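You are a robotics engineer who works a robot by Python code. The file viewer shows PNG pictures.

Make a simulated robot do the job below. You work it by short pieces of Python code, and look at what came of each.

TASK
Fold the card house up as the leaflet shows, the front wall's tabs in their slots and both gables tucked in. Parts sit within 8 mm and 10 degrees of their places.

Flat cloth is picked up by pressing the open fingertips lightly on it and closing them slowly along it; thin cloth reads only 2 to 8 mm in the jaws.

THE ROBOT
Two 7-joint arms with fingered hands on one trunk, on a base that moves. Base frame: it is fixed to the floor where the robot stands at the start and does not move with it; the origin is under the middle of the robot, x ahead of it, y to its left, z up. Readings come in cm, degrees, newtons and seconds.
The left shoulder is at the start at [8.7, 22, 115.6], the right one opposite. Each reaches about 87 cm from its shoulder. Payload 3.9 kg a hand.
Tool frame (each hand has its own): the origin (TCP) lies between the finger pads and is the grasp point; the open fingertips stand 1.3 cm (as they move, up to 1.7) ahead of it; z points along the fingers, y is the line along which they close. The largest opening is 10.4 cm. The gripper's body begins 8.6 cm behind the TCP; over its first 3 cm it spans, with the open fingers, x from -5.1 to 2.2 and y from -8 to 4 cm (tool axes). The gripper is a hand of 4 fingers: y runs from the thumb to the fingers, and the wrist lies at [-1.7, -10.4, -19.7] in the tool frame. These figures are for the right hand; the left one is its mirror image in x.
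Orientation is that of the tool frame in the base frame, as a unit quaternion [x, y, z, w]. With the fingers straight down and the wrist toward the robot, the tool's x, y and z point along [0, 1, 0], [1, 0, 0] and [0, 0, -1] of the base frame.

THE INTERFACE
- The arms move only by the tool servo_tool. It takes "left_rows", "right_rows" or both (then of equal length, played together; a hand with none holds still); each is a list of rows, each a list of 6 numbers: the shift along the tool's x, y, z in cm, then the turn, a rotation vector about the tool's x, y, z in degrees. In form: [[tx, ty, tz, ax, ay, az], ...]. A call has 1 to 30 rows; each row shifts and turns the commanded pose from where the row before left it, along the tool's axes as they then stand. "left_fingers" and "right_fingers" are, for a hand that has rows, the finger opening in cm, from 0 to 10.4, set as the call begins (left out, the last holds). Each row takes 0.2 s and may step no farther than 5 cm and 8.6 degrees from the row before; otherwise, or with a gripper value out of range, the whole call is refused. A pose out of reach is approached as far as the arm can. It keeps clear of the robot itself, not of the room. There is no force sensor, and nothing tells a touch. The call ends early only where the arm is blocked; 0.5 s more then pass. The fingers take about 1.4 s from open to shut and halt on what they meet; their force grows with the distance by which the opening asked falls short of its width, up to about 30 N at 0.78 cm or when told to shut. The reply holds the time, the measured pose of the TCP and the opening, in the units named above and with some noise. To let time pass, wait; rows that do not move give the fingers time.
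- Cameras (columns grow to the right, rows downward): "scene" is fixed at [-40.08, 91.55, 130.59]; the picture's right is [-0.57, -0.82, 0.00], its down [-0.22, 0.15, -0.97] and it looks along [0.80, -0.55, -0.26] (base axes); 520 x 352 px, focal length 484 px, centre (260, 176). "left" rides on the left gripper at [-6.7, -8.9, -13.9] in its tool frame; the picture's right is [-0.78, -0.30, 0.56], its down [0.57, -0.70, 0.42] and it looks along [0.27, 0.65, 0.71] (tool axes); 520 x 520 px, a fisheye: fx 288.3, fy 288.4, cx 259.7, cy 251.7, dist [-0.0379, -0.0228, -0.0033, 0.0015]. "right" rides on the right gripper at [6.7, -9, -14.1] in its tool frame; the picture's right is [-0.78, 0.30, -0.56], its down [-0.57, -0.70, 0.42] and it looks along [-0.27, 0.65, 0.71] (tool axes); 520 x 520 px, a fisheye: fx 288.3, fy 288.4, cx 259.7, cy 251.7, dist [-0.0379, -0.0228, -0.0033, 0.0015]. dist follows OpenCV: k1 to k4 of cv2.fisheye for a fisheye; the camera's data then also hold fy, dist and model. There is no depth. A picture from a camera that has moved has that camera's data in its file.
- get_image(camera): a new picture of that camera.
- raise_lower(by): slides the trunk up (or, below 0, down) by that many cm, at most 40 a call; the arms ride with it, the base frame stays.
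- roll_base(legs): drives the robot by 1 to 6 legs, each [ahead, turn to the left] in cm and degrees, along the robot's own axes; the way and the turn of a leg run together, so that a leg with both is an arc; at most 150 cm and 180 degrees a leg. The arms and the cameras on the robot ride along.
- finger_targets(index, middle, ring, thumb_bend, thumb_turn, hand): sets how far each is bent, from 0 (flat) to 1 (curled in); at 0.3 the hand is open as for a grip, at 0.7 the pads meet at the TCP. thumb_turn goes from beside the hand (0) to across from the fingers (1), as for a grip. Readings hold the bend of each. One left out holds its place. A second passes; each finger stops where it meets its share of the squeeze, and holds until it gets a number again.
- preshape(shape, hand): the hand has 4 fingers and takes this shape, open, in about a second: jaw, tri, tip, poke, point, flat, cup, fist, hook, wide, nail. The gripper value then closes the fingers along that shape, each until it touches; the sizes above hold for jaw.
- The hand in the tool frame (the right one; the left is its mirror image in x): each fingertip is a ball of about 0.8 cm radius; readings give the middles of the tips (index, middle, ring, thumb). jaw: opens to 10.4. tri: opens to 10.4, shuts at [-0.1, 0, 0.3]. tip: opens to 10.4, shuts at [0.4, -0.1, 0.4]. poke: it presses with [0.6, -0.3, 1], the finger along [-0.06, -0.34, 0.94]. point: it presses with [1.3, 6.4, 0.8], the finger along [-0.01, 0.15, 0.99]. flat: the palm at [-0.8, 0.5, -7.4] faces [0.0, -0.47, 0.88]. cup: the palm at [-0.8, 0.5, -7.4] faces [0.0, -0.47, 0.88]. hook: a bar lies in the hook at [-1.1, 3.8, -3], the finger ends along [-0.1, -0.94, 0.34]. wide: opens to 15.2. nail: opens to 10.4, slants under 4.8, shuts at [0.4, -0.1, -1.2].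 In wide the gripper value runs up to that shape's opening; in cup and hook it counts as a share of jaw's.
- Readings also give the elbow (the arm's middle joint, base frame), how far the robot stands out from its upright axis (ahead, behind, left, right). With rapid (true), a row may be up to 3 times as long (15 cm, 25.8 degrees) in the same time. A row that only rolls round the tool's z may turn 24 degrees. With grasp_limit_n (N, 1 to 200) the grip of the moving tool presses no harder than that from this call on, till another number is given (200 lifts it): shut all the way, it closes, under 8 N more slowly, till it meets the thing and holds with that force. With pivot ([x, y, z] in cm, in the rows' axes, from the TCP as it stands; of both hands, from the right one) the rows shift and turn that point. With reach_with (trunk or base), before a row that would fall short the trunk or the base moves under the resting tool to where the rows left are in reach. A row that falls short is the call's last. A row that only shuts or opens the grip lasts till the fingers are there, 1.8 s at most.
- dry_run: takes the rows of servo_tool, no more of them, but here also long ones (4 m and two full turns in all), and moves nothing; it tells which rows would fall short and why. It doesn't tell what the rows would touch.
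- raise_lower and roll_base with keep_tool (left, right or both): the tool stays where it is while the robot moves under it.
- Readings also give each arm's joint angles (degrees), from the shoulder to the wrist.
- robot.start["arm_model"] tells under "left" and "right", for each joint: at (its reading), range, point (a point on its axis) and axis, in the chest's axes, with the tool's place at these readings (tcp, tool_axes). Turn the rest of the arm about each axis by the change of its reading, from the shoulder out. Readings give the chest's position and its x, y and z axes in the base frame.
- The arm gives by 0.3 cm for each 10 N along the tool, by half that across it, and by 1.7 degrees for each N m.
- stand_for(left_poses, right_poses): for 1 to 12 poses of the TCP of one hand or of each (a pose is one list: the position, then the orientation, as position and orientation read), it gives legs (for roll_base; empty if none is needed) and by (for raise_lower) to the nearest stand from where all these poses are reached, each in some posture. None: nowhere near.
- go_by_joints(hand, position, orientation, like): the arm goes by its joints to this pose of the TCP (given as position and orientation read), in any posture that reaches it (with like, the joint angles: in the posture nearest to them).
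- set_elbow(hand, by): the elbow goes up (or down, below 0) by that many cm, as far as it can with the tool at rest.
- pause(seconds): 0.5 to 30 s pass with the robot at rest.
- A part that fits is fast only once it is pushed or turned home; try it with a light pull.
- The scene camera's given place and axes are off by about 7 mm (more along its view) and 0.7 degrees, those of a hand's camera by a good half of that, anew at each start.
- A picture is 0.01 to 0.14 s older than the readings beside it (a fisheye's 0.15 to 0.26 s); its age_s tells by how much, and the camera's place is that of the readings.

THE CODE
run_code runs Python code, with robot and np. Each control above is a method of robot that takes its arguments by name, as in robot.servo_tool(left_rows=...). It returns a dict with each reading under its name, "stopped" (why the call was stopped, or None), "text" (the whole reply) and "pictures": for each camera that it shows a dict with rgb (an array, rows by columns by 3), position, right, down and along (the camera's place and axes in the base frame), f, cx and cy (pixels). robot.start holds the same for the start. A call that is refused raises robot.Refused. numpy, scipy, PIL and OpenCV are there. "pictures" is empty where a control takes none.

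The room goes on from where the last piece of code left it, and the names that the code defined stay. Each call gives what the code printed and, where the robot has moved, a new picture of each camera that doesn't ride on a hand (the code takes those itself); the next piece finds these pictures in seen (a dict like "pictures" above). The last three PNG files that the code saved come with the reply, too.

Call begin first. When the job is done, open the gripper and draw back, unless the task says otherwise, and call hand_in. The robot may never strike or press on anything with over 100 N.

Request:
begin()

```text
The code runs in /workdir/runs/start0.
t: 0.0
left_position: [56.04, 18.09, 115.53]
left_orientation: [0.707, 0.707, 0.0, 0.0]
left_grip_width: 10.36
left_shape: jaw
left_bend: [0.3, 0.3, 0.3, 0.3, 0.98]
left_fingertips: [[-1.26, 5.93, 0.26], [1.06, 5.98, 0.41], [3.57, 5.95, 0.02], [-0.06, -6.01, 0.08]]
left_joint angles: [57.1, 46.7, -16.6, 118.4, 52.7, -115.2, 49.5]
left_elbow: [31.62, 38.21, 108.59]
right_position: [48.68, -24.65, 106.48]
right_orientation: [0.707, 0.707, 0.001, 0.0]
right_grip_width: 10.36
right_shape: jaw
right_bend: [0.3, 0.3, 0.3, 0.3, 0.98]
right_fingertips: [[1.22, 5.9, 0.32], [-1.17, 6.07, 0.47], [-3.52, 5.86, -0.02], [-0.02, -6.06, 0.08]]
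right_joint angles: [27.7, 45.0, -1.0, 138.3, 46.0, -115.0, 42.0]
right_elbow: [22.45, -41.41, 98.44]
trunk travel left (down, up): [-60.0, 34.0]
robot x, y, heading: [-0.24, 0.2, -0.0]
stands out: [63.8, 23.5, 46.0, 49.1]
chest position: [-0.09, -0.01, 114.92]
chest axes: [[1.0, 0.0, -0.0002], [0.0, 1.0, 0.0], [0.0002, 0.0, 1.0]]
at 0 s; pictures: scene
```

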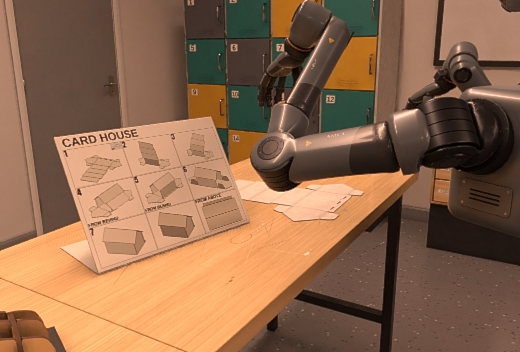

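```python
import json, os
from PIL import Image
print(robot.start.keys())
print(robot.start['arm_model'])
def save(p,name,scale=2):
    im=Image.fromarray(np.asarray(p['rgb']).astype('uint8'))
    im=im.resize((int(im.width*scale),int(im.height*scale)),Image.LANCZOS); im.save(name)
for c in ['left','right','scene']:
    r=robot.get_image(camera=c)
    p=r['pictures'][c]
    print({k:v for k,v in p.items() if k!='rgb'})
    save(p,c+'.png')
```

```text
dict_keys(['stopped', 'text', 't', 'left_position', 'left_orientation', 'left_grip_width', 'left_shape', 'left_bend', 'left_fingertips', 'left_joint angles', 'left_elbow', 'right_position', 'right_orientation', 'right_grip_width', 'right_shape', 'right_bend', 'right_fingertips', 'right_joint angles', 'right_elbow', 'trunk travel left (down, up)', 'robot x, y, heading', 'stands out', 'chest position', 'chest axes', 'pictures', 'arm_model'])
{'left': {'at': [57.12, 46.67, -16.59, 118.37, 52.73, -115.17, 49.5], 'range': [[-66.0, 170.0], [-23.0, 147.0], [-147.0, 147.0], [2.0, 144.0], [-164.0, 164.0], [-115.0, 115.0], [-172.0, 172.0]], 'point': [[6.98, 15.36, 0.01], [8.7, 22.03, 0.91], [15.05, 27.32, -1.75], [31.75, 38.32, -6.08], [36.9, 31.77, 1.56], [45.6, 19.82, 20.44], [48.91, 19.82, 16.05]], 'axis': [[0.0001, -0.9553, -0.2955], [0.5427, -0.2482, 0.8024], [-0.7311, -0.6099, 0.3058], [0.2413, -0.6505, -0.7202], [-0.2141, 0.6881, -0.6933], [-0.6071, -0.6498, -0.4575], [-0.6016, -0.0004, 0.7988]], 'slides': [False, False, False, False, False, False, False], 'tcp': [56.04, 18.15, 0.78], 'tool_axes': [[-0.0006, 1.0, 0.0001], [1.0, 0.0006, -0.0003], [-0.0003, 0.0001, -1.0]]}, 'right': {'at': [27.72, 45.02, -0.99, 138.32, 45.97, -115.03, 41.95], 'range': [[-66.0, 170.0], [-23.0, 147.0], [-147.0, 147.0], [2.0, 144.0], [-164.0, 164.0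], [-115.0, 115.0], [-172.0, 172.0]], 'point': [[6.98, -15.35, 0.01], [7.93, -22.23, 0.23], [11.5, -28.11, -5.06], [22.48, -41.37, -16.11], [28.37, -35.78, -8.25], [38.23, -26.32, 11.46], [41.54, -26.32, 7.07]], 'axis': [[-0.0001, -0.9553, 0.2955], [-0.8852, -0.1375, -0.4445], [0.4114, -0.6773, -0.6099], [-0.2019, -0.7202, 0.6637], [0.2838, 0.6056, 0.7435], [0.5336, -0.7439, 0.4022], [0.6018, -0.0002, -0.7987]], 'slides': [False, False, False, False, False, False, False], 'tcp': [48.67, -24.64, -8.2], 'tool_axes': [[0.0004, 1.0, 0.0001], [1.0, -0.0004, -0.0001], [-0.0001, 0.0001, -1.0]]}}
{'position': array([ 47.09,  11.59, 129.53]), 'right': array([-0.296 , -0.7752, -0.5581]), 'down': array([-0.7016,  0.5729, -0.4237]), 'along': array([ 0.6482,  0.2661, -0.7135]), 'f': 288.3, 'cx': 259.7, 'cy': 251.7, 'fy': 288.4, 'dist': array([-0.0379, -0.0228, -0.0033,  0.0015]), 'model': 'fisheye', 'age_s': 0.256}
{'position': array([ 39.7 , -17.97, 120.52]), 'right': array([ 0.296 , -0.7757,  0.5573]), 'down': array([-0.702 , -0.5723, -0.4238]), 'along': array([ 0.6478, -0.2658, -0.714 ]), 'f': 288.3, 'cx': 259.7, 'cy': 251.7, 'fy': 288.4, 'dist': array([-0.0379, -0.0228, -0.0033,  0.0015]), 'model': 'fisheye', 'age_s': 0.16}
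{'position': array([-40.08,  91.55, 130.59]), 'right': array([-0.5663, -0.8242,  0.    ]), 'down': array([-0.216 ,  0.1484, -0.9651]), 'along': array([ 0.7954, -0.5465, -0.2621]), 'f': 483.6, 'cx': 260.0, 'cy': 176.0, 'age_s': 0.107}
at 0 s; pictures: left.png, right.png, scene.png
```

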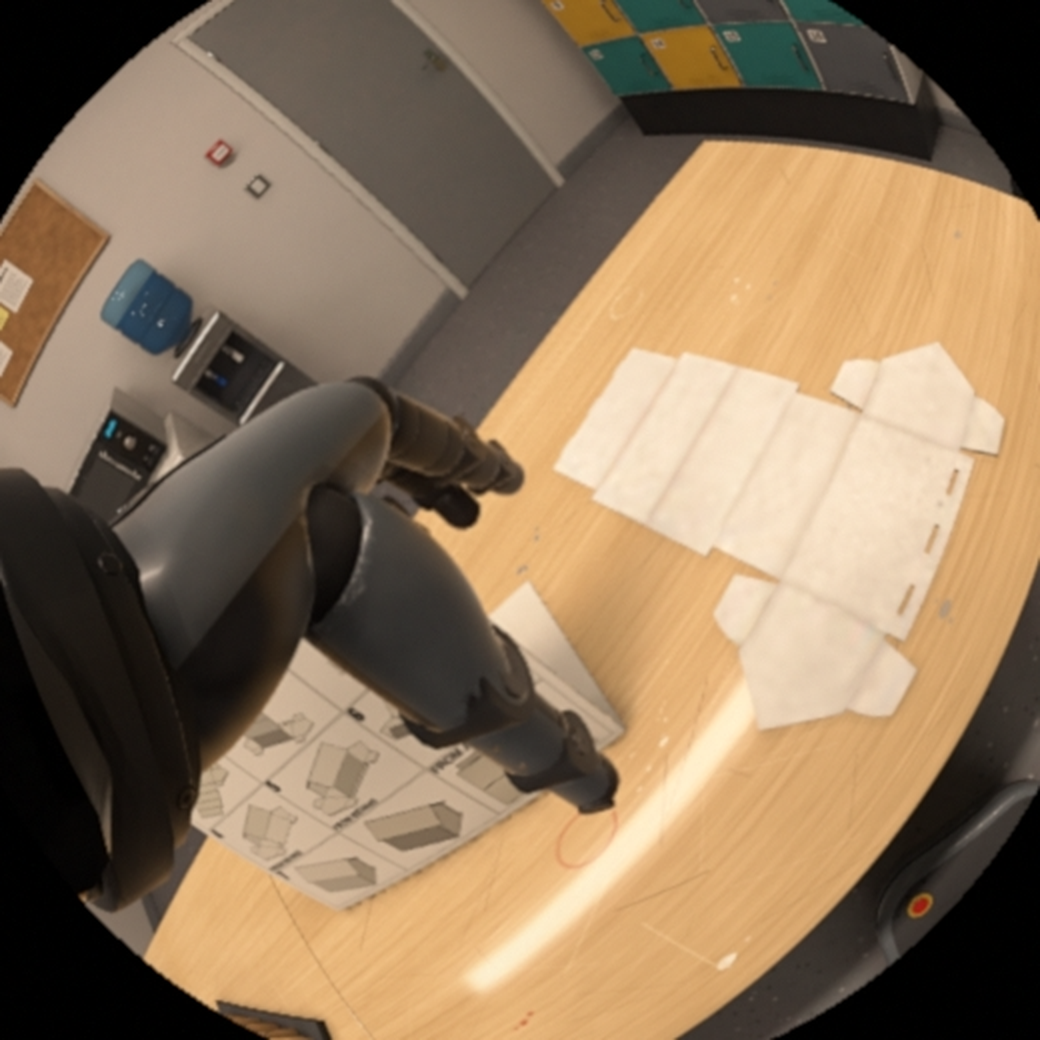

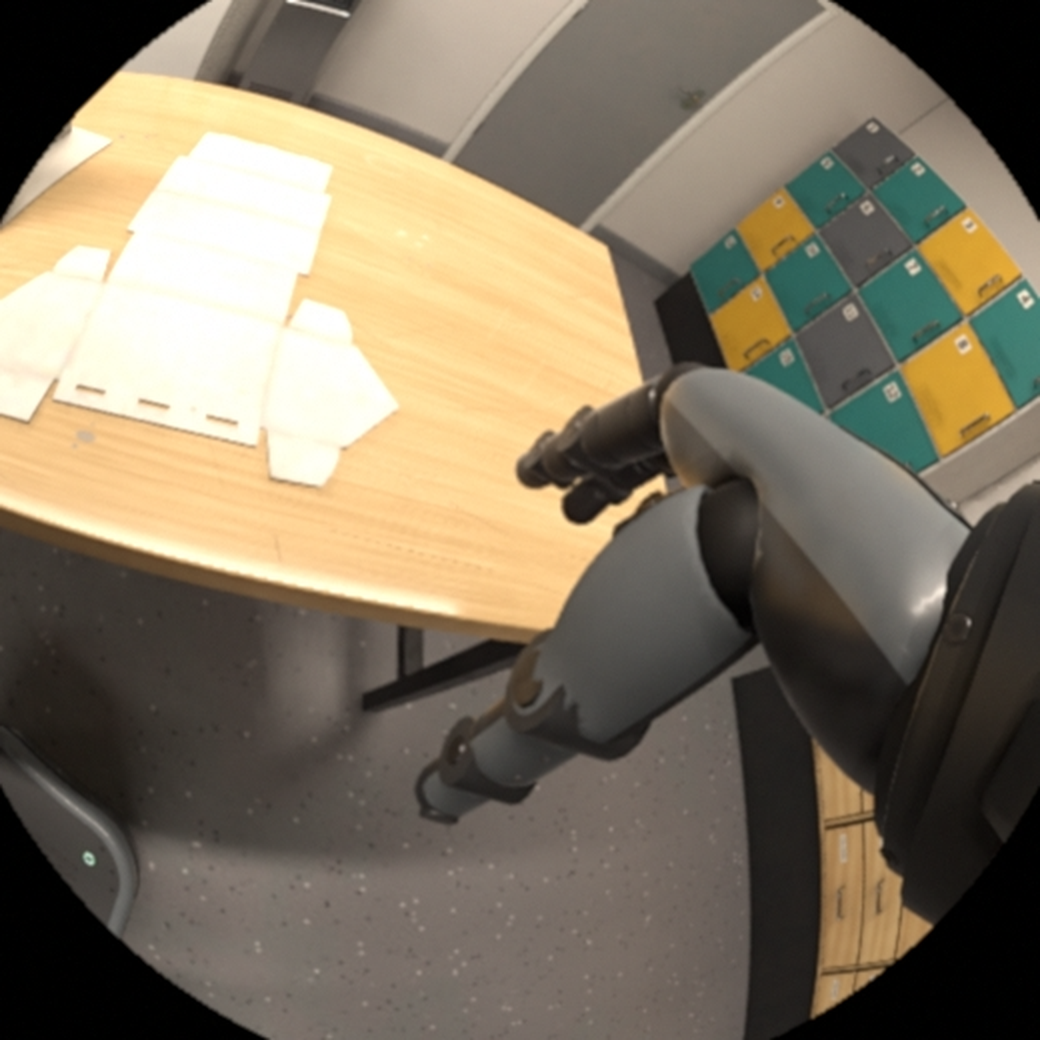

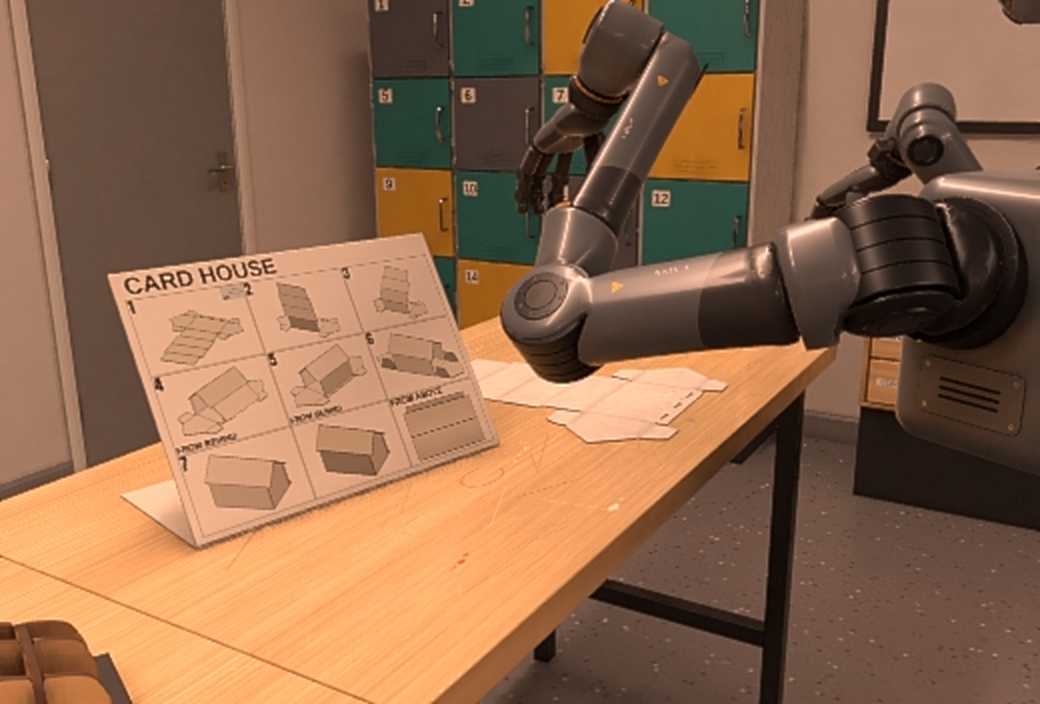

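```python
import cv2
from scipy.spatial.transform import Rotation as Ro, Slerp
from scipy.optimize import least_squares
np.set_printoptions(precision=2,suppress=True,linewidth=160)
def proj(p,X):
    X=np.atleast_2d(np.array(X,float))-p['position']
    x=X@p['right'];y=X@p['down'];z=X@p['along']
    if 'dist' in p:
        r=np.hypot(x,y)+1e-9;th=np.arctan2(r,z);k=p['dist']
        td=th*(1+k[0]*th**2+k[1]*th**4+k[2]*th**6+k[3]*th**8)
        return np.c_[p['f']*td*x/r+p['cx'],p['fy']*td*y/r+p['cy']]
    return np.c_[p['f']*x/z+p['cx'],p['f']*y/z+p['cy']]
def ray(p,u,v):
    if 'dist' in p:
        a=(u-p['cx'])/p['f'];b=(v-p['cy'])/p['fy'];td=np.hypot(a,b)+1e-12;k=p['dist'];th=td
        for i in range(30):
            f=th*(1+k[0]*th**2+k[1]*th**4+k[2]*th**6+k[3]*th**8)-td
            th-=f/(1+3*k[0]*th**2+5*k[1]*th**4+7*k[2]*th**6+9*k[3]*th**8)
        d=np.sin(th)*(a/td*p['right']+b/td*p['down'])+np.cos(th)*p['along']
    else:
        d=(u-p['cx'])/p['f']*p['right']+(v-p['cy'])/p['f']*p['down']+p['along']
    return d/np.linalg.norm(d)
def tri(obs):
    A=np.zeros((3,3));b=np.zeros(3)
    for p,u,v in obs:
        d=ray(p,u,v);M=np.eye(3)-np.outer(d,d);A+=M;b+=M@p['position']
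    X=np.linalg.solve(A,b)
    return X,[round(float(np.linalg.norm(np.cross(X-p['position'],ray(p,u,v)))),2) for p,u,v in obs]
def onz(p,u,v,z):
    d=ray(p,u,v);return p['position']+d*(z-p['position'][2])/d[2]
def img(c): return robot.get_image(camera=c)['pictures'][c]
L0=img('left');R0=img('right');S0=img('scene')
h=lambda p,u,v:(p,u/2-.25,v/2-.25)
for n,o in dict(floorNL=[h(L0,905,640),h(R0,55,400)],floorNR=[h(L0,972,459),h(R0,257,444)],gabR=[h(L0,937,343),h(R0,398,407)],
   farR=[h(L0,633,349),h(R0,332,165)],farL=[h(L0,556,466),h(R0,208,133)],gabL=[h(L0,762,729),h(S0,584,443)],flapR=[h(L0,997,454),h(R0,270,479),h(S0,724,390)],
   leafR=[h(L0,624,733),h(S0,498,446)],leafL=[h(L0,338,909),h(S0,197,547)]).items():
    print(n,*tri(o))
im=Image.fromarray(S0['rgb']).crop((45,110,260,280)).resize((1290,1020),Image.BICUBIC);im.save('a.png')
```

```text
floorNL [53.77  4.16 84.56] [0.11, 0.11]
floorNR [ 61.96 -10.76  84.03] [0.16, 0.16]
gabR [ 73.48 -17.79  83.66] [0.25, 0.25]
farR [97.76  7.94 84.45] [0.59, 0.59]
farL [89.29 22.61 85.  ] [0.34, 0.34]
gabL [54.06 16.99 85.75] [0.22, 0.22]
flapR [ 59.33 -13.28  85.94] [1.23, 0.22, 1.08]
leafR [59.48 27.03 85.88] [0.3, 0.3]
leafL [52.9  67.84 85.67] [0.14, 0.14]
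at 0 s; pictures: a.png
```

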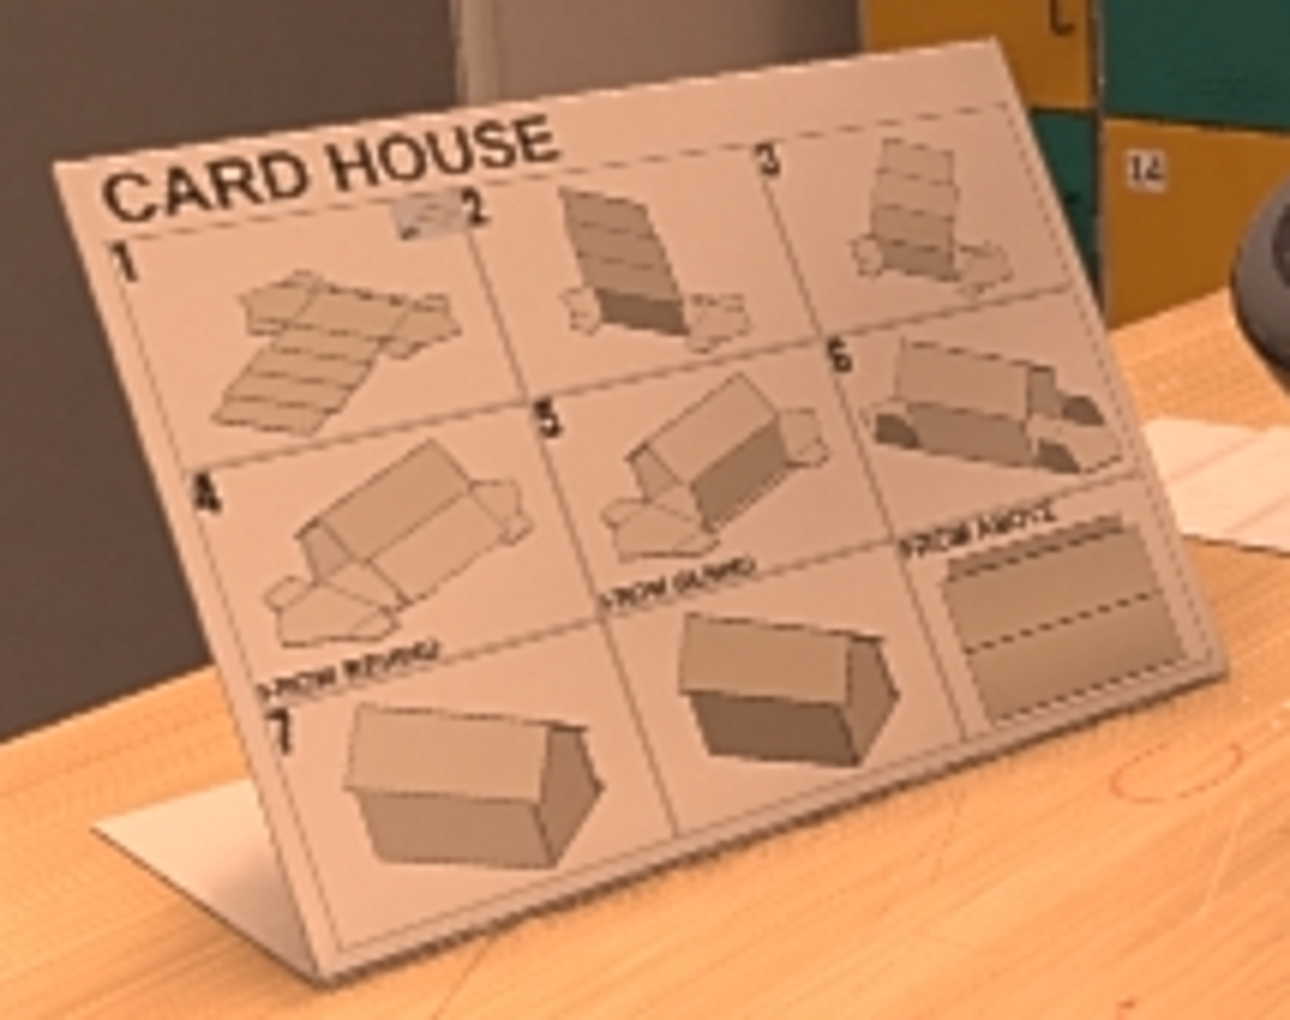

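```python
ST=dict(robot.start)
CMD={}
def upd(r):
    for k,v in r.items():
        if k not in('pictures',): ST[k]=v
    return r
def meas(hd): return np.array(ST[hd+'_position'],float),Ro.from_quat(ST[hd+'_orientation']).as_matrix()
def sync(hd=None):
    for a in ([hd] if hd else ['left','right']): CMD[a]=meas(a)
sync()
RD=np.array([[0,1,0],[1,0,0],[0,0,-1.]])
def rot(ax,deg): 
    ax={'x':[1,0,0],'y':[0,1,0],'z':[0,0,1]}[ax] if isinstance(ax,str) else ax
    ax=np.array(ax,float);return Ro.from_rotvec(ax/np.linalg.norm(ax)*np.radians(deg)).as_matrix()
def nsteps(a,b,ds,da):
    return max(1,int(np.ceil(max(np.linalg.norm(b[0]-a[0])/ds,np.degrees(Ro.from_matrix(a[1].T@b[1]).magnitude())/da)-1e-6)))
def interp(a,b,n):
    rv=Ro.from_matrix(a[1].T@b[1]).as_rotvec()
    return [(a[0]+(b[0]-a[0])*i/n,a[1]@Ro.from_rotvec(rv*i/n).as_matrix()) for i in range(1,n+1)]
def torows(a,poses):
    rows=[]
    for b in poses:
        rows.append([float(x) for x in np.r_[a[1].T@(b[0]-a[0]),np.degrees(Ro.from_matrix(a[1].T@b[1]).as_rotvec())]]);a=b
    return rows
def report(hs=('left','right')):
    for a in hs:
        p,R=meas(a);e=np.degrees(Ro.from_matrix(CMD[a][1].T@R).magnitude())
        print(a,'p',p,'err',p-CMD[a][0],'%.1fdeg'%e,'w',ST[a+'_grip_width'],'q',np.round(ST[a+'_joint angles']).astype(int).tolist(),'t',ST['t'])
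def play(paths,fing={},quiet=False,**kw):
    n=max(len(v) for v in paths.values())
    paths={k:list(v)+[v[-1]]*(n-len(v)) for k,v in paths.items()}
    for i in range(0,n,30):
        args=dict(kw)
        for k,v in paths.items():
            args[k+'_rows']=torows(CMD[k],v[i:i+30])
            if i==0 and fing.get(k) is not None: args[k+'_fingers']=float(fing[k])
        r=upd(robot.servo_tool(**args))
        for k,v in paths.items(): CMD[k]=v[i:i+30][-1]
        if r['stopped']:
            print('STOPPED',r['stopped']);print(r['text'][:600]);report(paths.keys())
            for k in paths: sync(k)
            return False
    if not quiet: report(paths.keys())
    return True
def path(hd,wps,ds=3,da=7):
    a=CMD[hd];out=[]
    for w in wps:
        b=(np.array(w[0],float) if w[0] is not None else a[0],w[1] if w[1] is not None else a[1])
        out+=interp(a,b,nsteps(a,b,ds,da));a=b
    return out
def go(hd,p=None,R=None,f=None,ds=3,da=7,quiet=False,**kw):
    return play({hd:path(hd,[(p,R)],ds,da)},{hd:f},quiet,**kw)
def dry(hd,wps):
    a=CMD[hd];ps=[(np.array(w[0],float),w[1]) for w in wps]
    r=robot.dry_run(**{hd+'_rows':torows(a,ps)});print(r['text'][:700]);return r
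CAM={}
for c,P in(('left',L0),('right',R0)):
    p,R=meas(c);CAM[c]=(R.T@(P['position']-p),R.T@np.c_[P['right'],P['down'],P['along']])
print(CAM)
def rect(p,center,up=(0,0,1),fov=70,W=1200,H=900):
    z=np.array(center,float)-p['position'];z/=np.linalg.norm(z);x=np.cross(z,up);x/=np.linalg.norm(x);y=np.cross(z,x)
    f=W/2/np.tan(np.radians(fov/2));u,v=np.meshgrid(np.arange(W),np.arange(H))
    D=((u-W/2)/f)[...,None]*x+((v-H/2)/f)[...,None]*y+z
    uv=proj(p,D.reshape(-1,3)+p['position']).reshape(H,W,2).astype('float32')
    out=cv2.remap(np.asarray(p['rgb']),uv[...,0],uv[...,1],cv2.INTER_CUBIC)
    return dict(rgb=out,position=p['position'],right=x,down=y,along=z,f=f,cx=W/2,cy=H/2)
Rl=rot('z',25)@rot('y',-25)@RD
dry('left',[([45,35,118],Rl),([42,52,108],Rl)])
```

```text
{'left': (array([ -6.5 ,  -8.95, -14.  ]), array([[-0.78,  0.57,  0.27],
       [-0.3 , -0.7 ,  0.65],
       [ 0.56,  0.42,  0.71]])), 'right': (array([  6.7 ,  -8.96, -14.04]), array([[-0.77, -0.57, -0.27],
       [ 0.3 , -0.7 ,  0.65],
       [-0.56,  0.42,  0.71]]))}
left hand would fall short: row 1, 2 (row 1: joint 4, 6 at its end (1 is at the shoulder); short by 4.0 cm and 7.0 degrees; another posture of the arm reaches the last pose; with reach_with the robot looks for a place from which the rows are in reach)
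left fingertips at the last pose, as now bent (base frame): [[47.5, 53.3, 110.2], [46.6, 55.4, 110.1], [45.4, 57.5, 110.5], [37.1, 49.8, 105.3]]
at 0 s; pictures: scene
```

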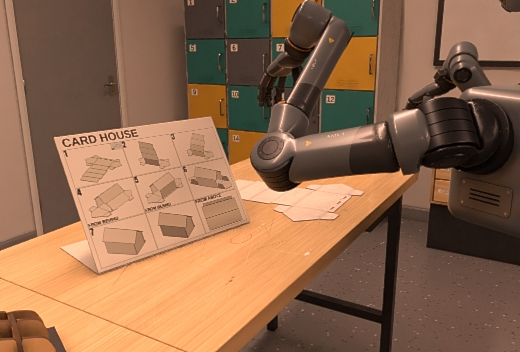

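```python
AM=robot.start['arm_model']
def rodr(a,t):
    K=np.array([[0,-a[2],a[1]],[a[2],0,-a[0]],[-a[1],a[0],0]]);return np.eye(3)+np.sin(t)*K+(1-np.cos(t))*K@K
def fk(hd,q,chest=None,pts=False):
    m=AM[hd];R=np.eye(3);t=np.zeros(3);P=[];A=[]
    for i in range(7):
        a=np.array(m['axis'][i]);a=a/np.linalg.norm(a);c=np.array(m['point'][i])
        P.append(R@c+t);A.append(R@a)
        Ri=rodr(a,np.radians(q[i]-m['at'][i]));t=t+R@(c-Ri@c);R=R@Ri
    p=R@np.array(m['tcp'])+t;Rt=R@np.array(m['tool_axes']).T
    cp,cR=chest if chest is not None else (np.array(ST['chest position']),np.array(ST['chest axes']).T)
    if pts: return cp+cR@p,cR@Rt,np.array([cp+cR@x for x in P]),np.array([cR@x for x in A])
    return cp+cR@p,cR@Rt
def ik(hd,p,R,q0=None,chest=None,margin=2,reg=0.003):
    rg=np.array(AM[hd]['range']);lo=rg[:,0]+margin;hi=rg[:,1]-margin
    q0=np.clip(np.array(ST[hd+'_joint angles'] if q0 is None else q0,float),lo+.01,hi-.01)
    def f(q):
        a,b=fk(hd,q,chest);return np.r_[a-p,np.degrees(Ro.from_matrix(b@R.T).as_rotvec())*.4,(q-q0)*reg]
    def J(q):
        a,b,P,A=fk(hd,q,chest,True);k=np.pi/180
        return np.r_[np.cross(A,a-P).T*k,A.T*.4,np.eye(7)*reg]
    s=least_squares(f,q0,jac=J,bounds=(lo,hi),max_nfev=60)
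    return s.x,float(np.linalg.norm(s.fun[:6]))
for hd in('left','right'): print(fk(hd,ST[hd+'_joint angles'],pts=True))
for pos in([45,45,112],[47,50,108],[45,55,110]):
  for yaw in (0,15,30):
    for pit in(15,30):
        Rl=rot('z',yaw)@rot('y',-pit)@RD
        q,e=ik('left',np.array(pos),Rl);print(pos,yaw,pit,q.round(),round(e,2))
```

```text
(array([ 55.94,  18.17, 115.68]), array([[-0.,  1., -0.],
       [ 1.,  0.,  0.],
       [ 0., -0., -1.]]), array([[  6.89,  15.35, 114.93],
       [  8.61,  22.02, 115.83],
       [ 14.96,  27.31, 113.17],
       [ 31.65,  38.32, 108.83],
       [ 36.8 ,  31.77, 116.47],
       [ 45.5 ,  19.81, 135.34],
       [ 48.81,  19.82, 130.95]]), array([[ 0.  , -0.96, -0.3 ],
       [ 0.54, -0.25,  0.8 ],
       [-0.73, -0.61,  0.31],
       [ 0.24, -0.65, -0.72],
       [-0.21,  0.69, -0.69],
       [-0.61, -0.65, -0.46],
       [-0.6 , -0.  ,  0.8 ]]))
(array([ 48.58, -24.63, 106.68]), array([[ 0.,  1., -0.],
       [ 1., -0.,  0.],
       [ 0., -0., -1.]]), array([[  6.89, -15.36, 114.93],
       [  7.84, -22.24, 115.15],
       [ 11.41, -28.12, 109.85],
       [ 22.38, -41.37,  98.79],
       [ 28.28, -35.79, 106.65],
       [ 38.16, -26.33, 126.35],
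       [ 41.47, -26.33, 121.96]]), array([[-0.  , -0.96,  0.3 ],
       [-0.89, -0.14, -0.44],
       [ 0.41, -0.68, -0.61],
       [-0.2 , -0.72,  0.66],
       [ 0.28,  0.61,  0.74],
       [ 0.53, -0.74,  0.4 ],
       [ 0.6 ,  0.  , -0.8 ]]))
[45, 45, 112] 0 15 [  18.   39.   40.  132.   51. -112.    5.] 0.0
[45, 45, 112] 0 30 [ 13.  28.  46. 140.  48. -99.  -2.] 0.0
[45, 45, 112] 15 15 [  15.   41.   34.  136.   38. -111.   19.] 0.0
[45, 45, 112] 15 30 [  31.    9.   40.  142.   10. -108.  -12.] 0.02
[45, 45, 112] 30 15 [  14.   45.   26.  137.   27. -113.   33.] 0.0
[45, 45, 112] 30 30 [  28.    8.   28.  142.  -10. -103.   -3.] 0.03
[47, 50, 108] 0 15 [  13.   39.   42.  124.   50. -102.   -3.] 0.0
[47, 50, 108] 0 30 [  9.  28.  47. 130.  50. -90. -10.] 0.0
[47, 50, 108] 15 15 [  10.   40.   36.  128.   38. -100.   12.] 0.0
[47, 50, 108] 15 30 [  3.  29.  39. 136.  32. -84.   6.] 0.0
[47, 50, 108] 30 15 [   8.   43.   29.  130.   26. -101.   27.] 0.0
[47, 50, 108] 30 30 [ -0.  34.  28. 137.  14. -84.  25.] 0.0
[45, 55, 110] 0 15 [  17.   42.   49.  117.   53. -106.   -9.] 0.0
[45, 55, 110] 0 30 [ 14.  32.  56. 123.  54. -96. -15.] 0.0
[45, 55, 110] 15 15 [  13.   42.   44.  122.   42. -103.    4.] 0.0
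[45, 55, 110] 15 30 [  8.  31.  48. 130.  39. -89.  -1.] 0.0
[45, 55, 110] 30 15 [  10.   44.   37.  125.   30. -102.   19.] 0.0
[45, 55, 110] 30 30 [  3.  34.  39. 134.  21. -86.  16.] 0.0
at 0 s; pictures: none, as the robot has not moved
```

```python
Rl=rot('z',10)@rot('y',-22)@RD
play({'left':path('left',[([52,35,117],rot('y',-10)@RD),([47,50,113],Rl),([46,56,106],Rl)])})
L1=img('left');save(L1,'a.png')
save(rect(L1,[61,48,99],fov=85,W=1400,H=1100),'b.png',1)
```

```text
left p [ 45.87  56.06 105.91] err [-0.13  0.06 -0.09] 0.2deg w 10.36 q [-6, 44, 45, 124, 53, -79, 3] t 3.8
at 4 s; pictures: scene, a.png, b.png
```

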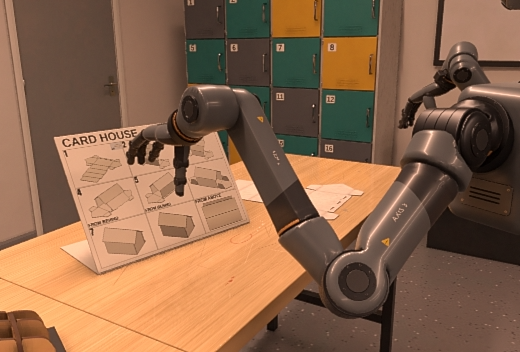

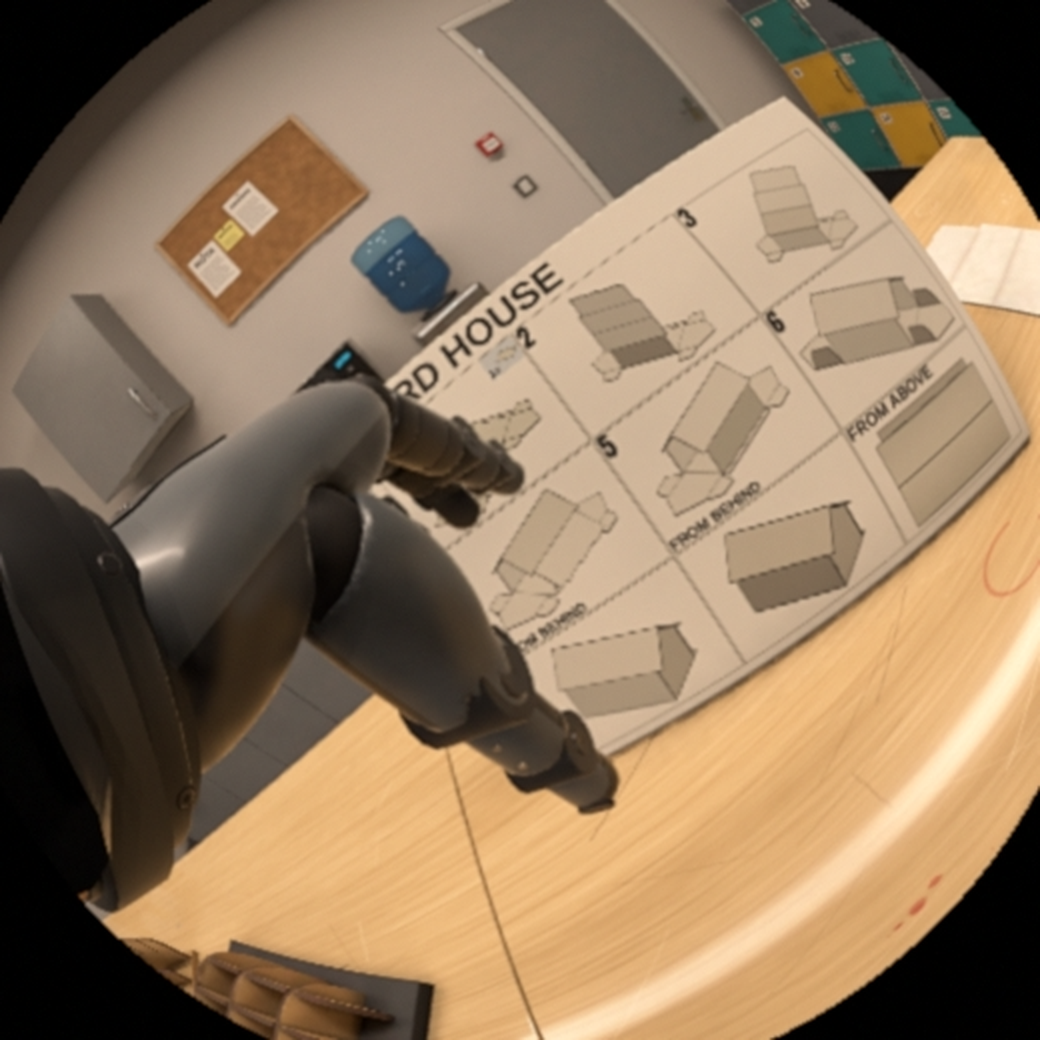

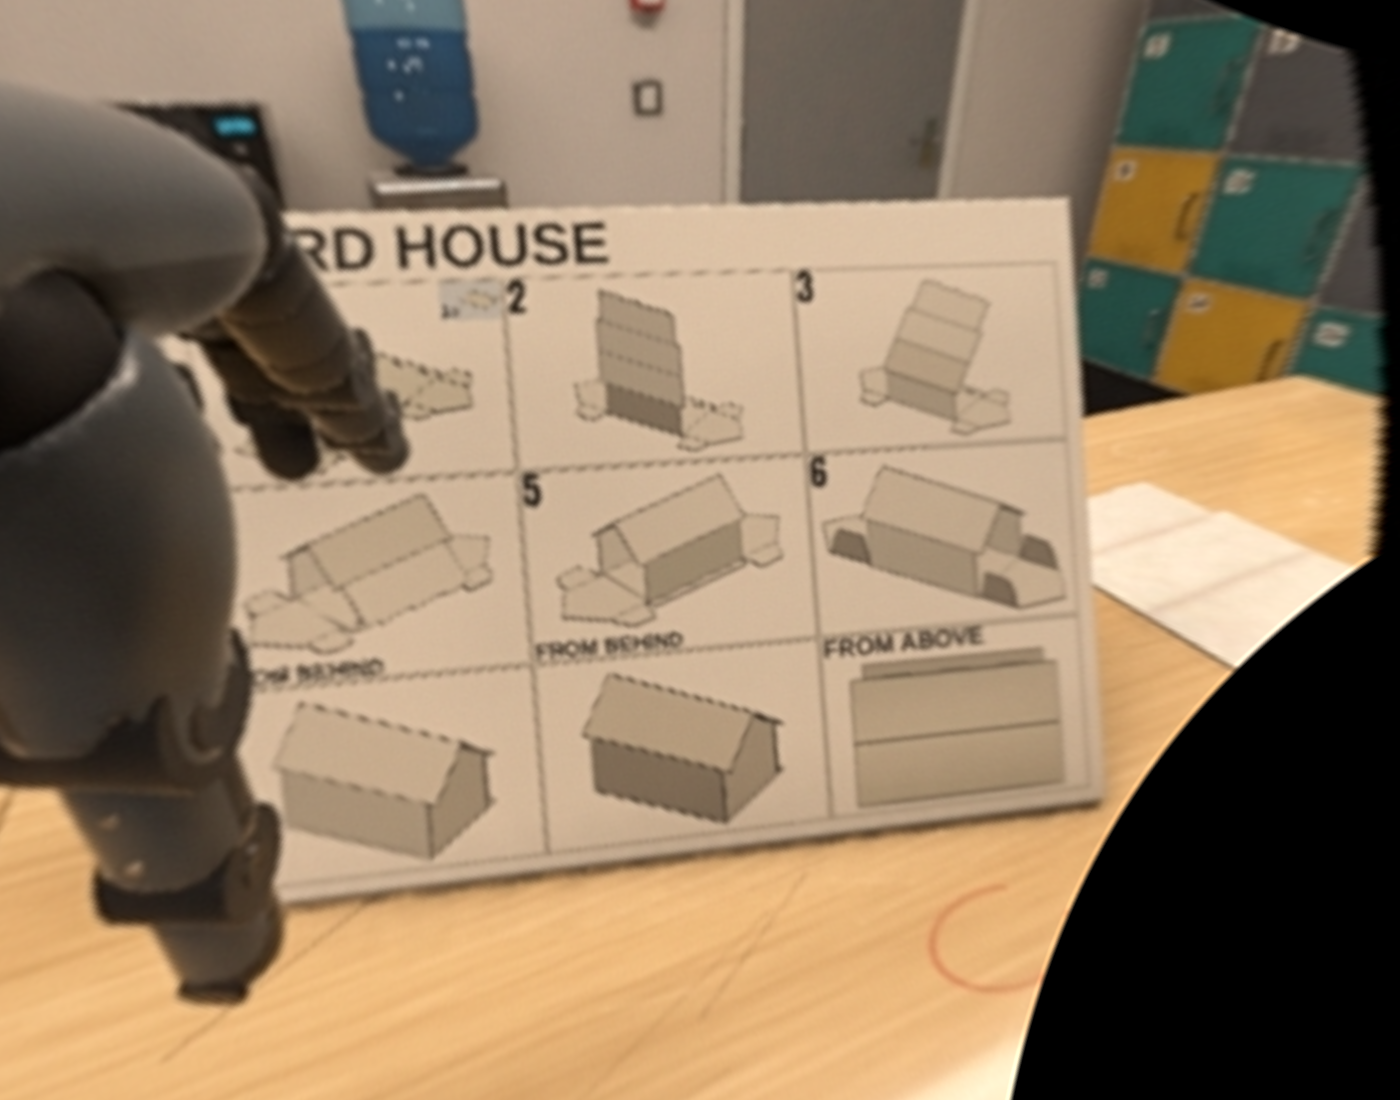

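```python
go('left',[47,68,101],rot('z',10)@rot('y',-22)@RD)
L2=img('left')
save(rect(L2,[61,57,101],fov=65,W=1400,H=1100),'b.png',1)
```

```text
left p [ 47.04  68.08 100.92] err [ 0.04  0.08 -0.08] 0.2deg w 10.36 q [-2, 49, 47, 98, 60, -71, -16] t 5.2
at 5 s; pictures: scene, b.png
```

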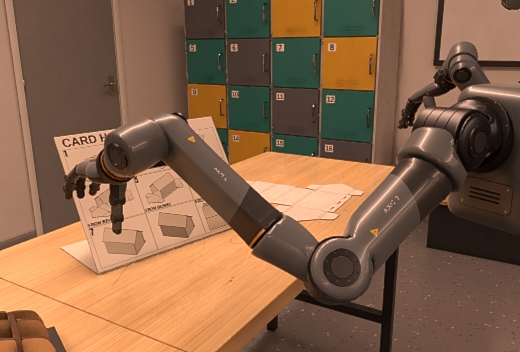

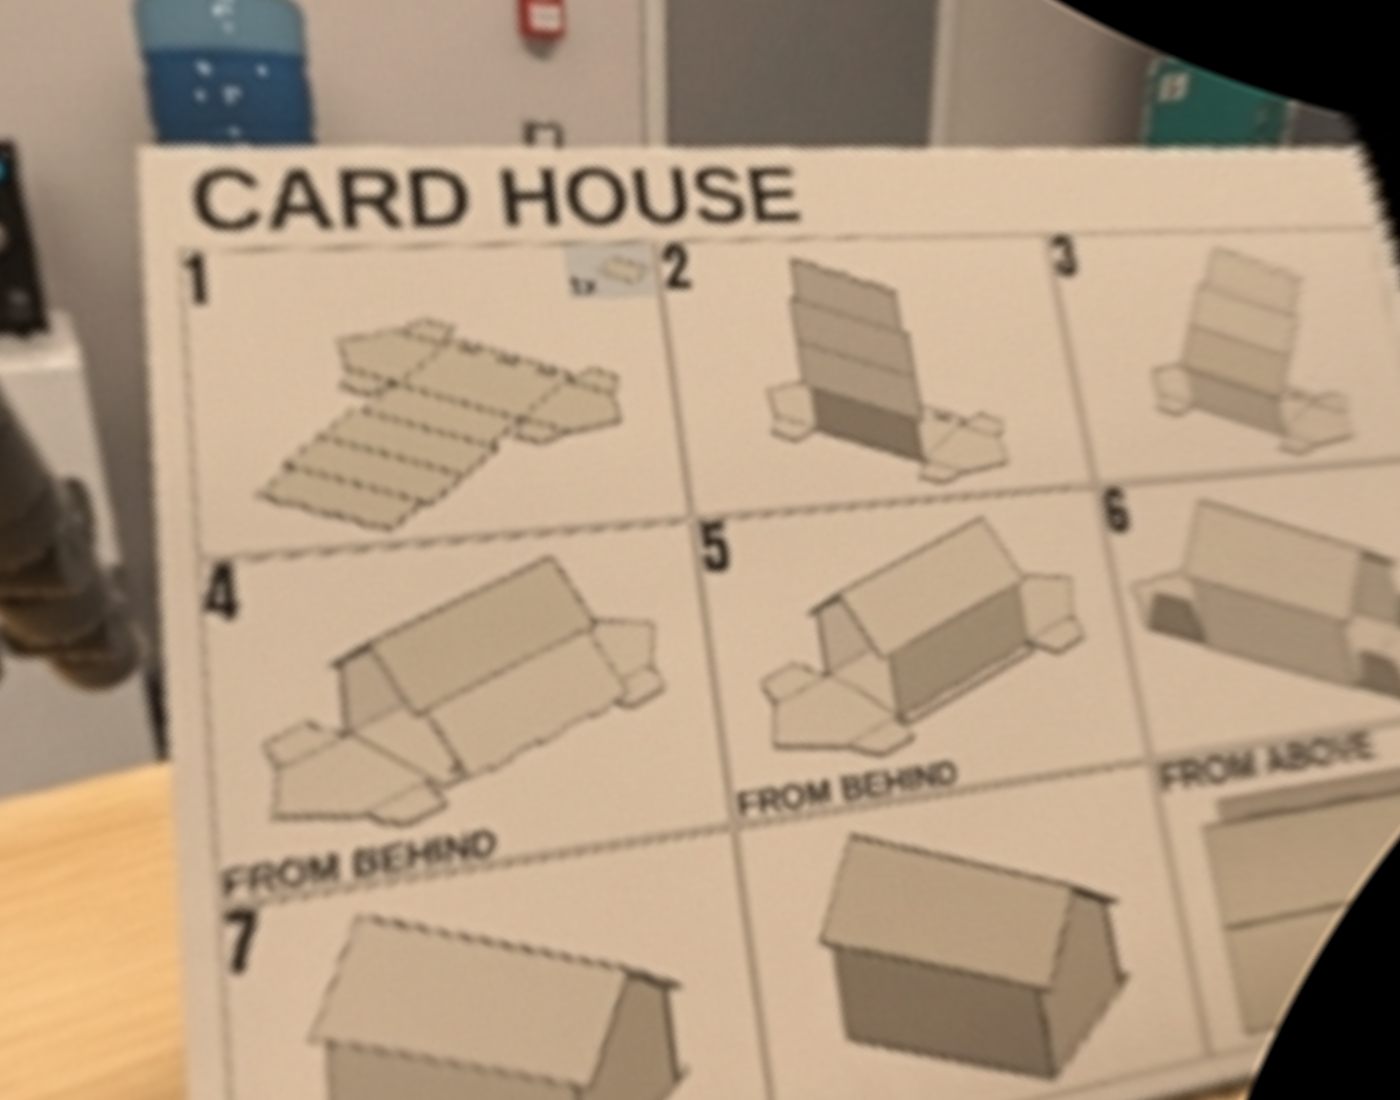

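```python
play({'left':path('left',[([46,56,108],Rl),([50,40,118],rot('y',-10)@RD),([66,20,112],RD),([70,14,102],RD)])})
L3=img('left');save(L3,'a.png')
def ortho(p,c,ang,z,w=50,hh=56,s=20):
    # picture up = direction ang
    u=np.array([np.cos(np.radians(ang)),np.sin(np.radians(ang)),0]);r=np.array([u[1],-u[0],0])
    W,H=int(w*s),int(hh*s);a,b=np.meshgrid(np.arange(W),np.arange(H))
    X=np.array([c[0],c[1],z])+((a-W/2)/s)[...,None]*r-((b-H/2)/s)[...,None]*u
    uv=proj(p,X.reshape(-1,3)).reshape(H,W,2).astype('float32')
    return cv2.remap(np.asarray(p['rgb']),uv[...,0],uv[...,1],cv2.INTER_CUBIC)
Image.fromarray(ortho(L3,(75,6),29,85)).save('b.png')
```

```text
left p [ 70.06  14.23 101.92] err [ 0.06  0.23 -0.08] 0.2deg w 10.36 q [61, 43, -42, 92, 45, -84, 49] t 11.1
at 11 s; pictures: scene, a.png, b.png
```

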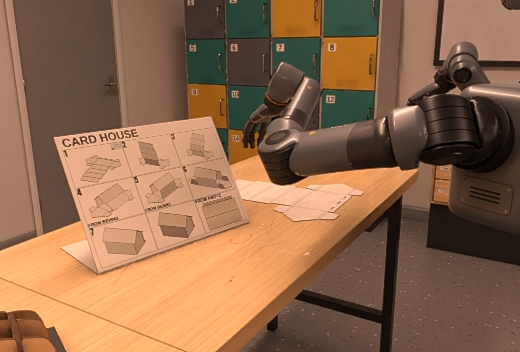

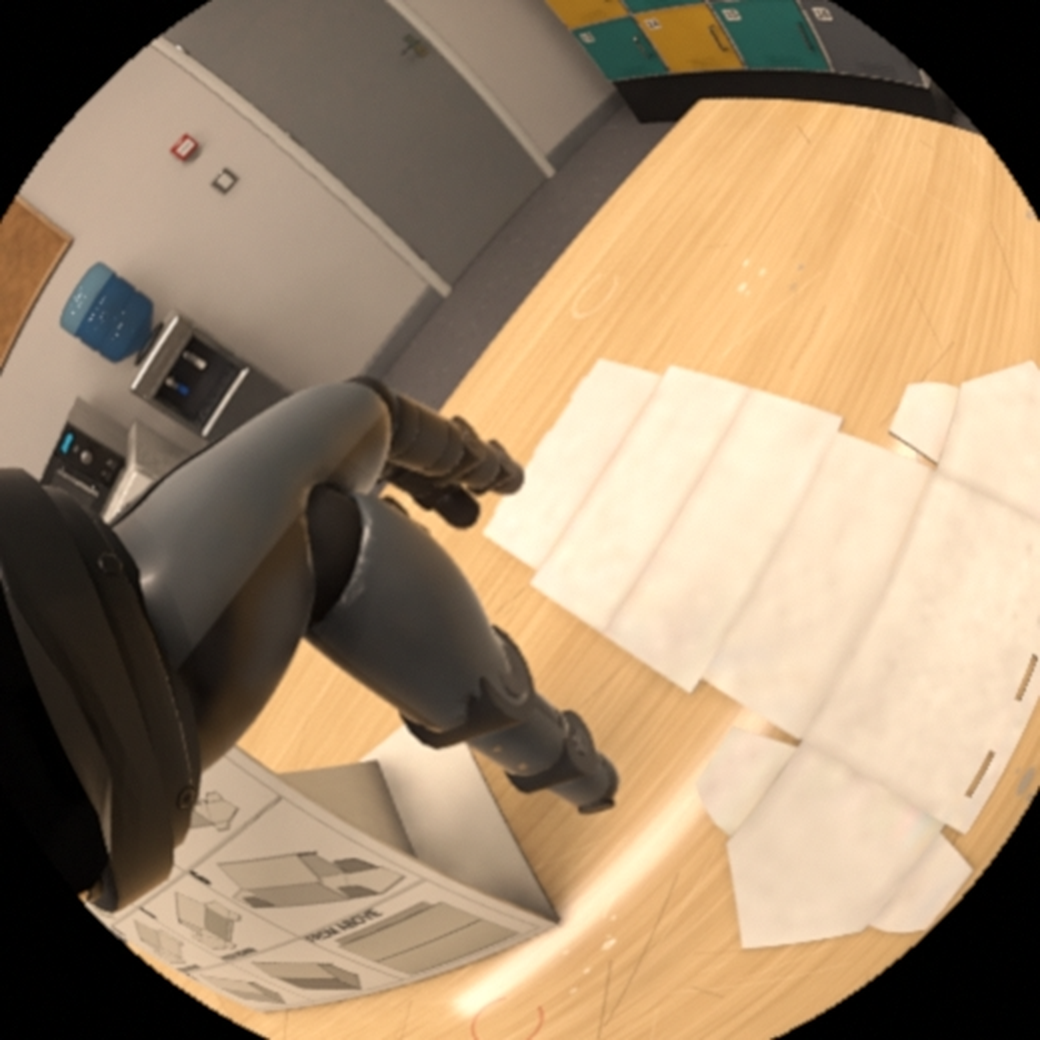

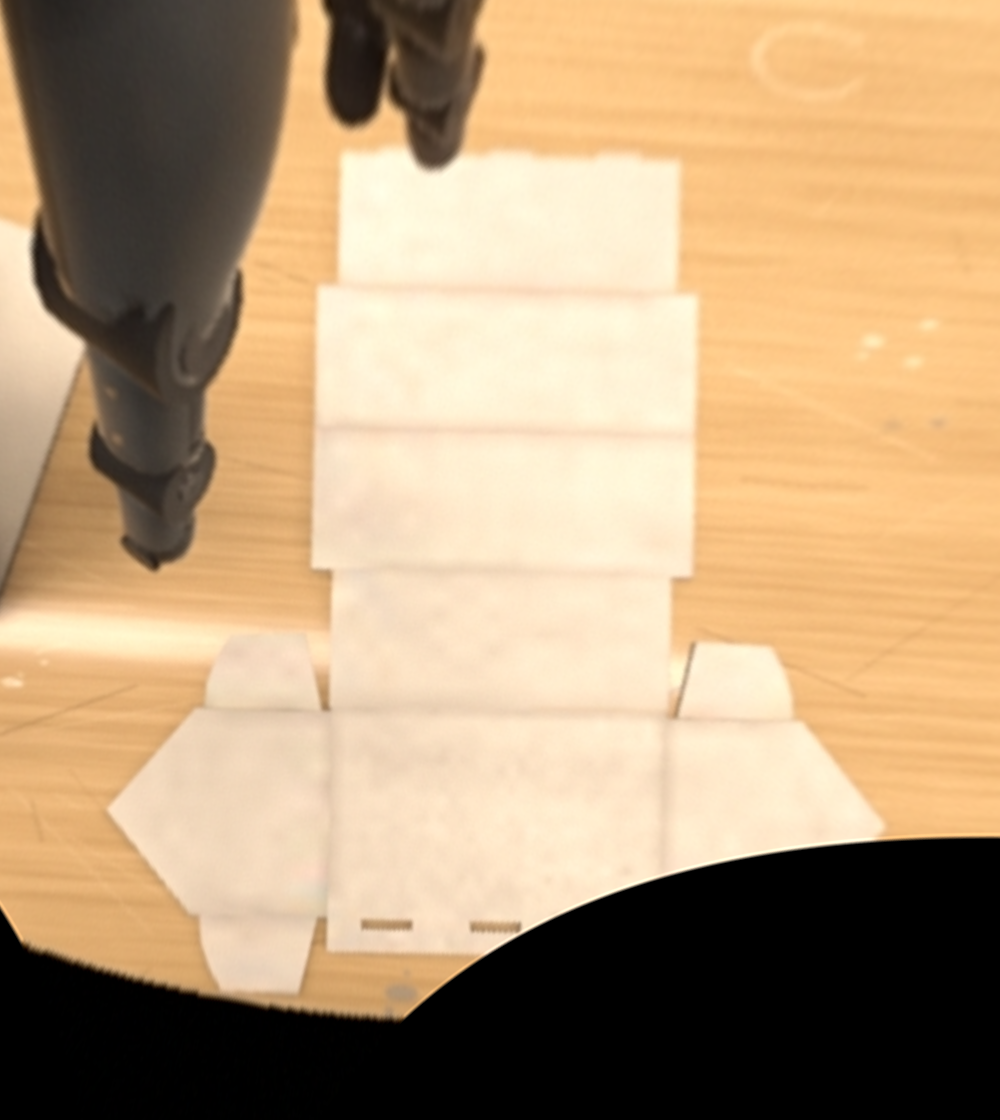

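```python
def grid_ortho(p,c,z,w,hh,s,step=10):
    im=ortho(p,c,0,z,w,hh,s).copy()
    for x in range(-100,200,step):
        v=int(hh*s/2-(x-c[0])*s);cv2.line(im,(0,v),(im.shape[1],v),(0,0,255),1);cv2.putText(im,str(x),(2,v-2),0,.5,(0,0,255),1)
    for y in range(-150,150,step):
        u=int(w*s/2-(y-c[1])*s);cv2.line(im,(u,0),(u,im.shape[0]),(0,0,255),1);cv2.putText(im,str(y),(u+2,12),0,.4,(0,0,255),1)
    return im
Image.fromarray(grid_ortho(L0,(75,0),85,170,130,7)).save('a.png')
Image.fromarray(grid_ortho(S0,(75,0),85,170,130,7)).save('b.png')
Image.fromarray(grid_ortho(R0,(75,0),85,170,130,7)).save('c.png')
```

```text
at 11 s; pictures: a.png, b.png, c.png
```

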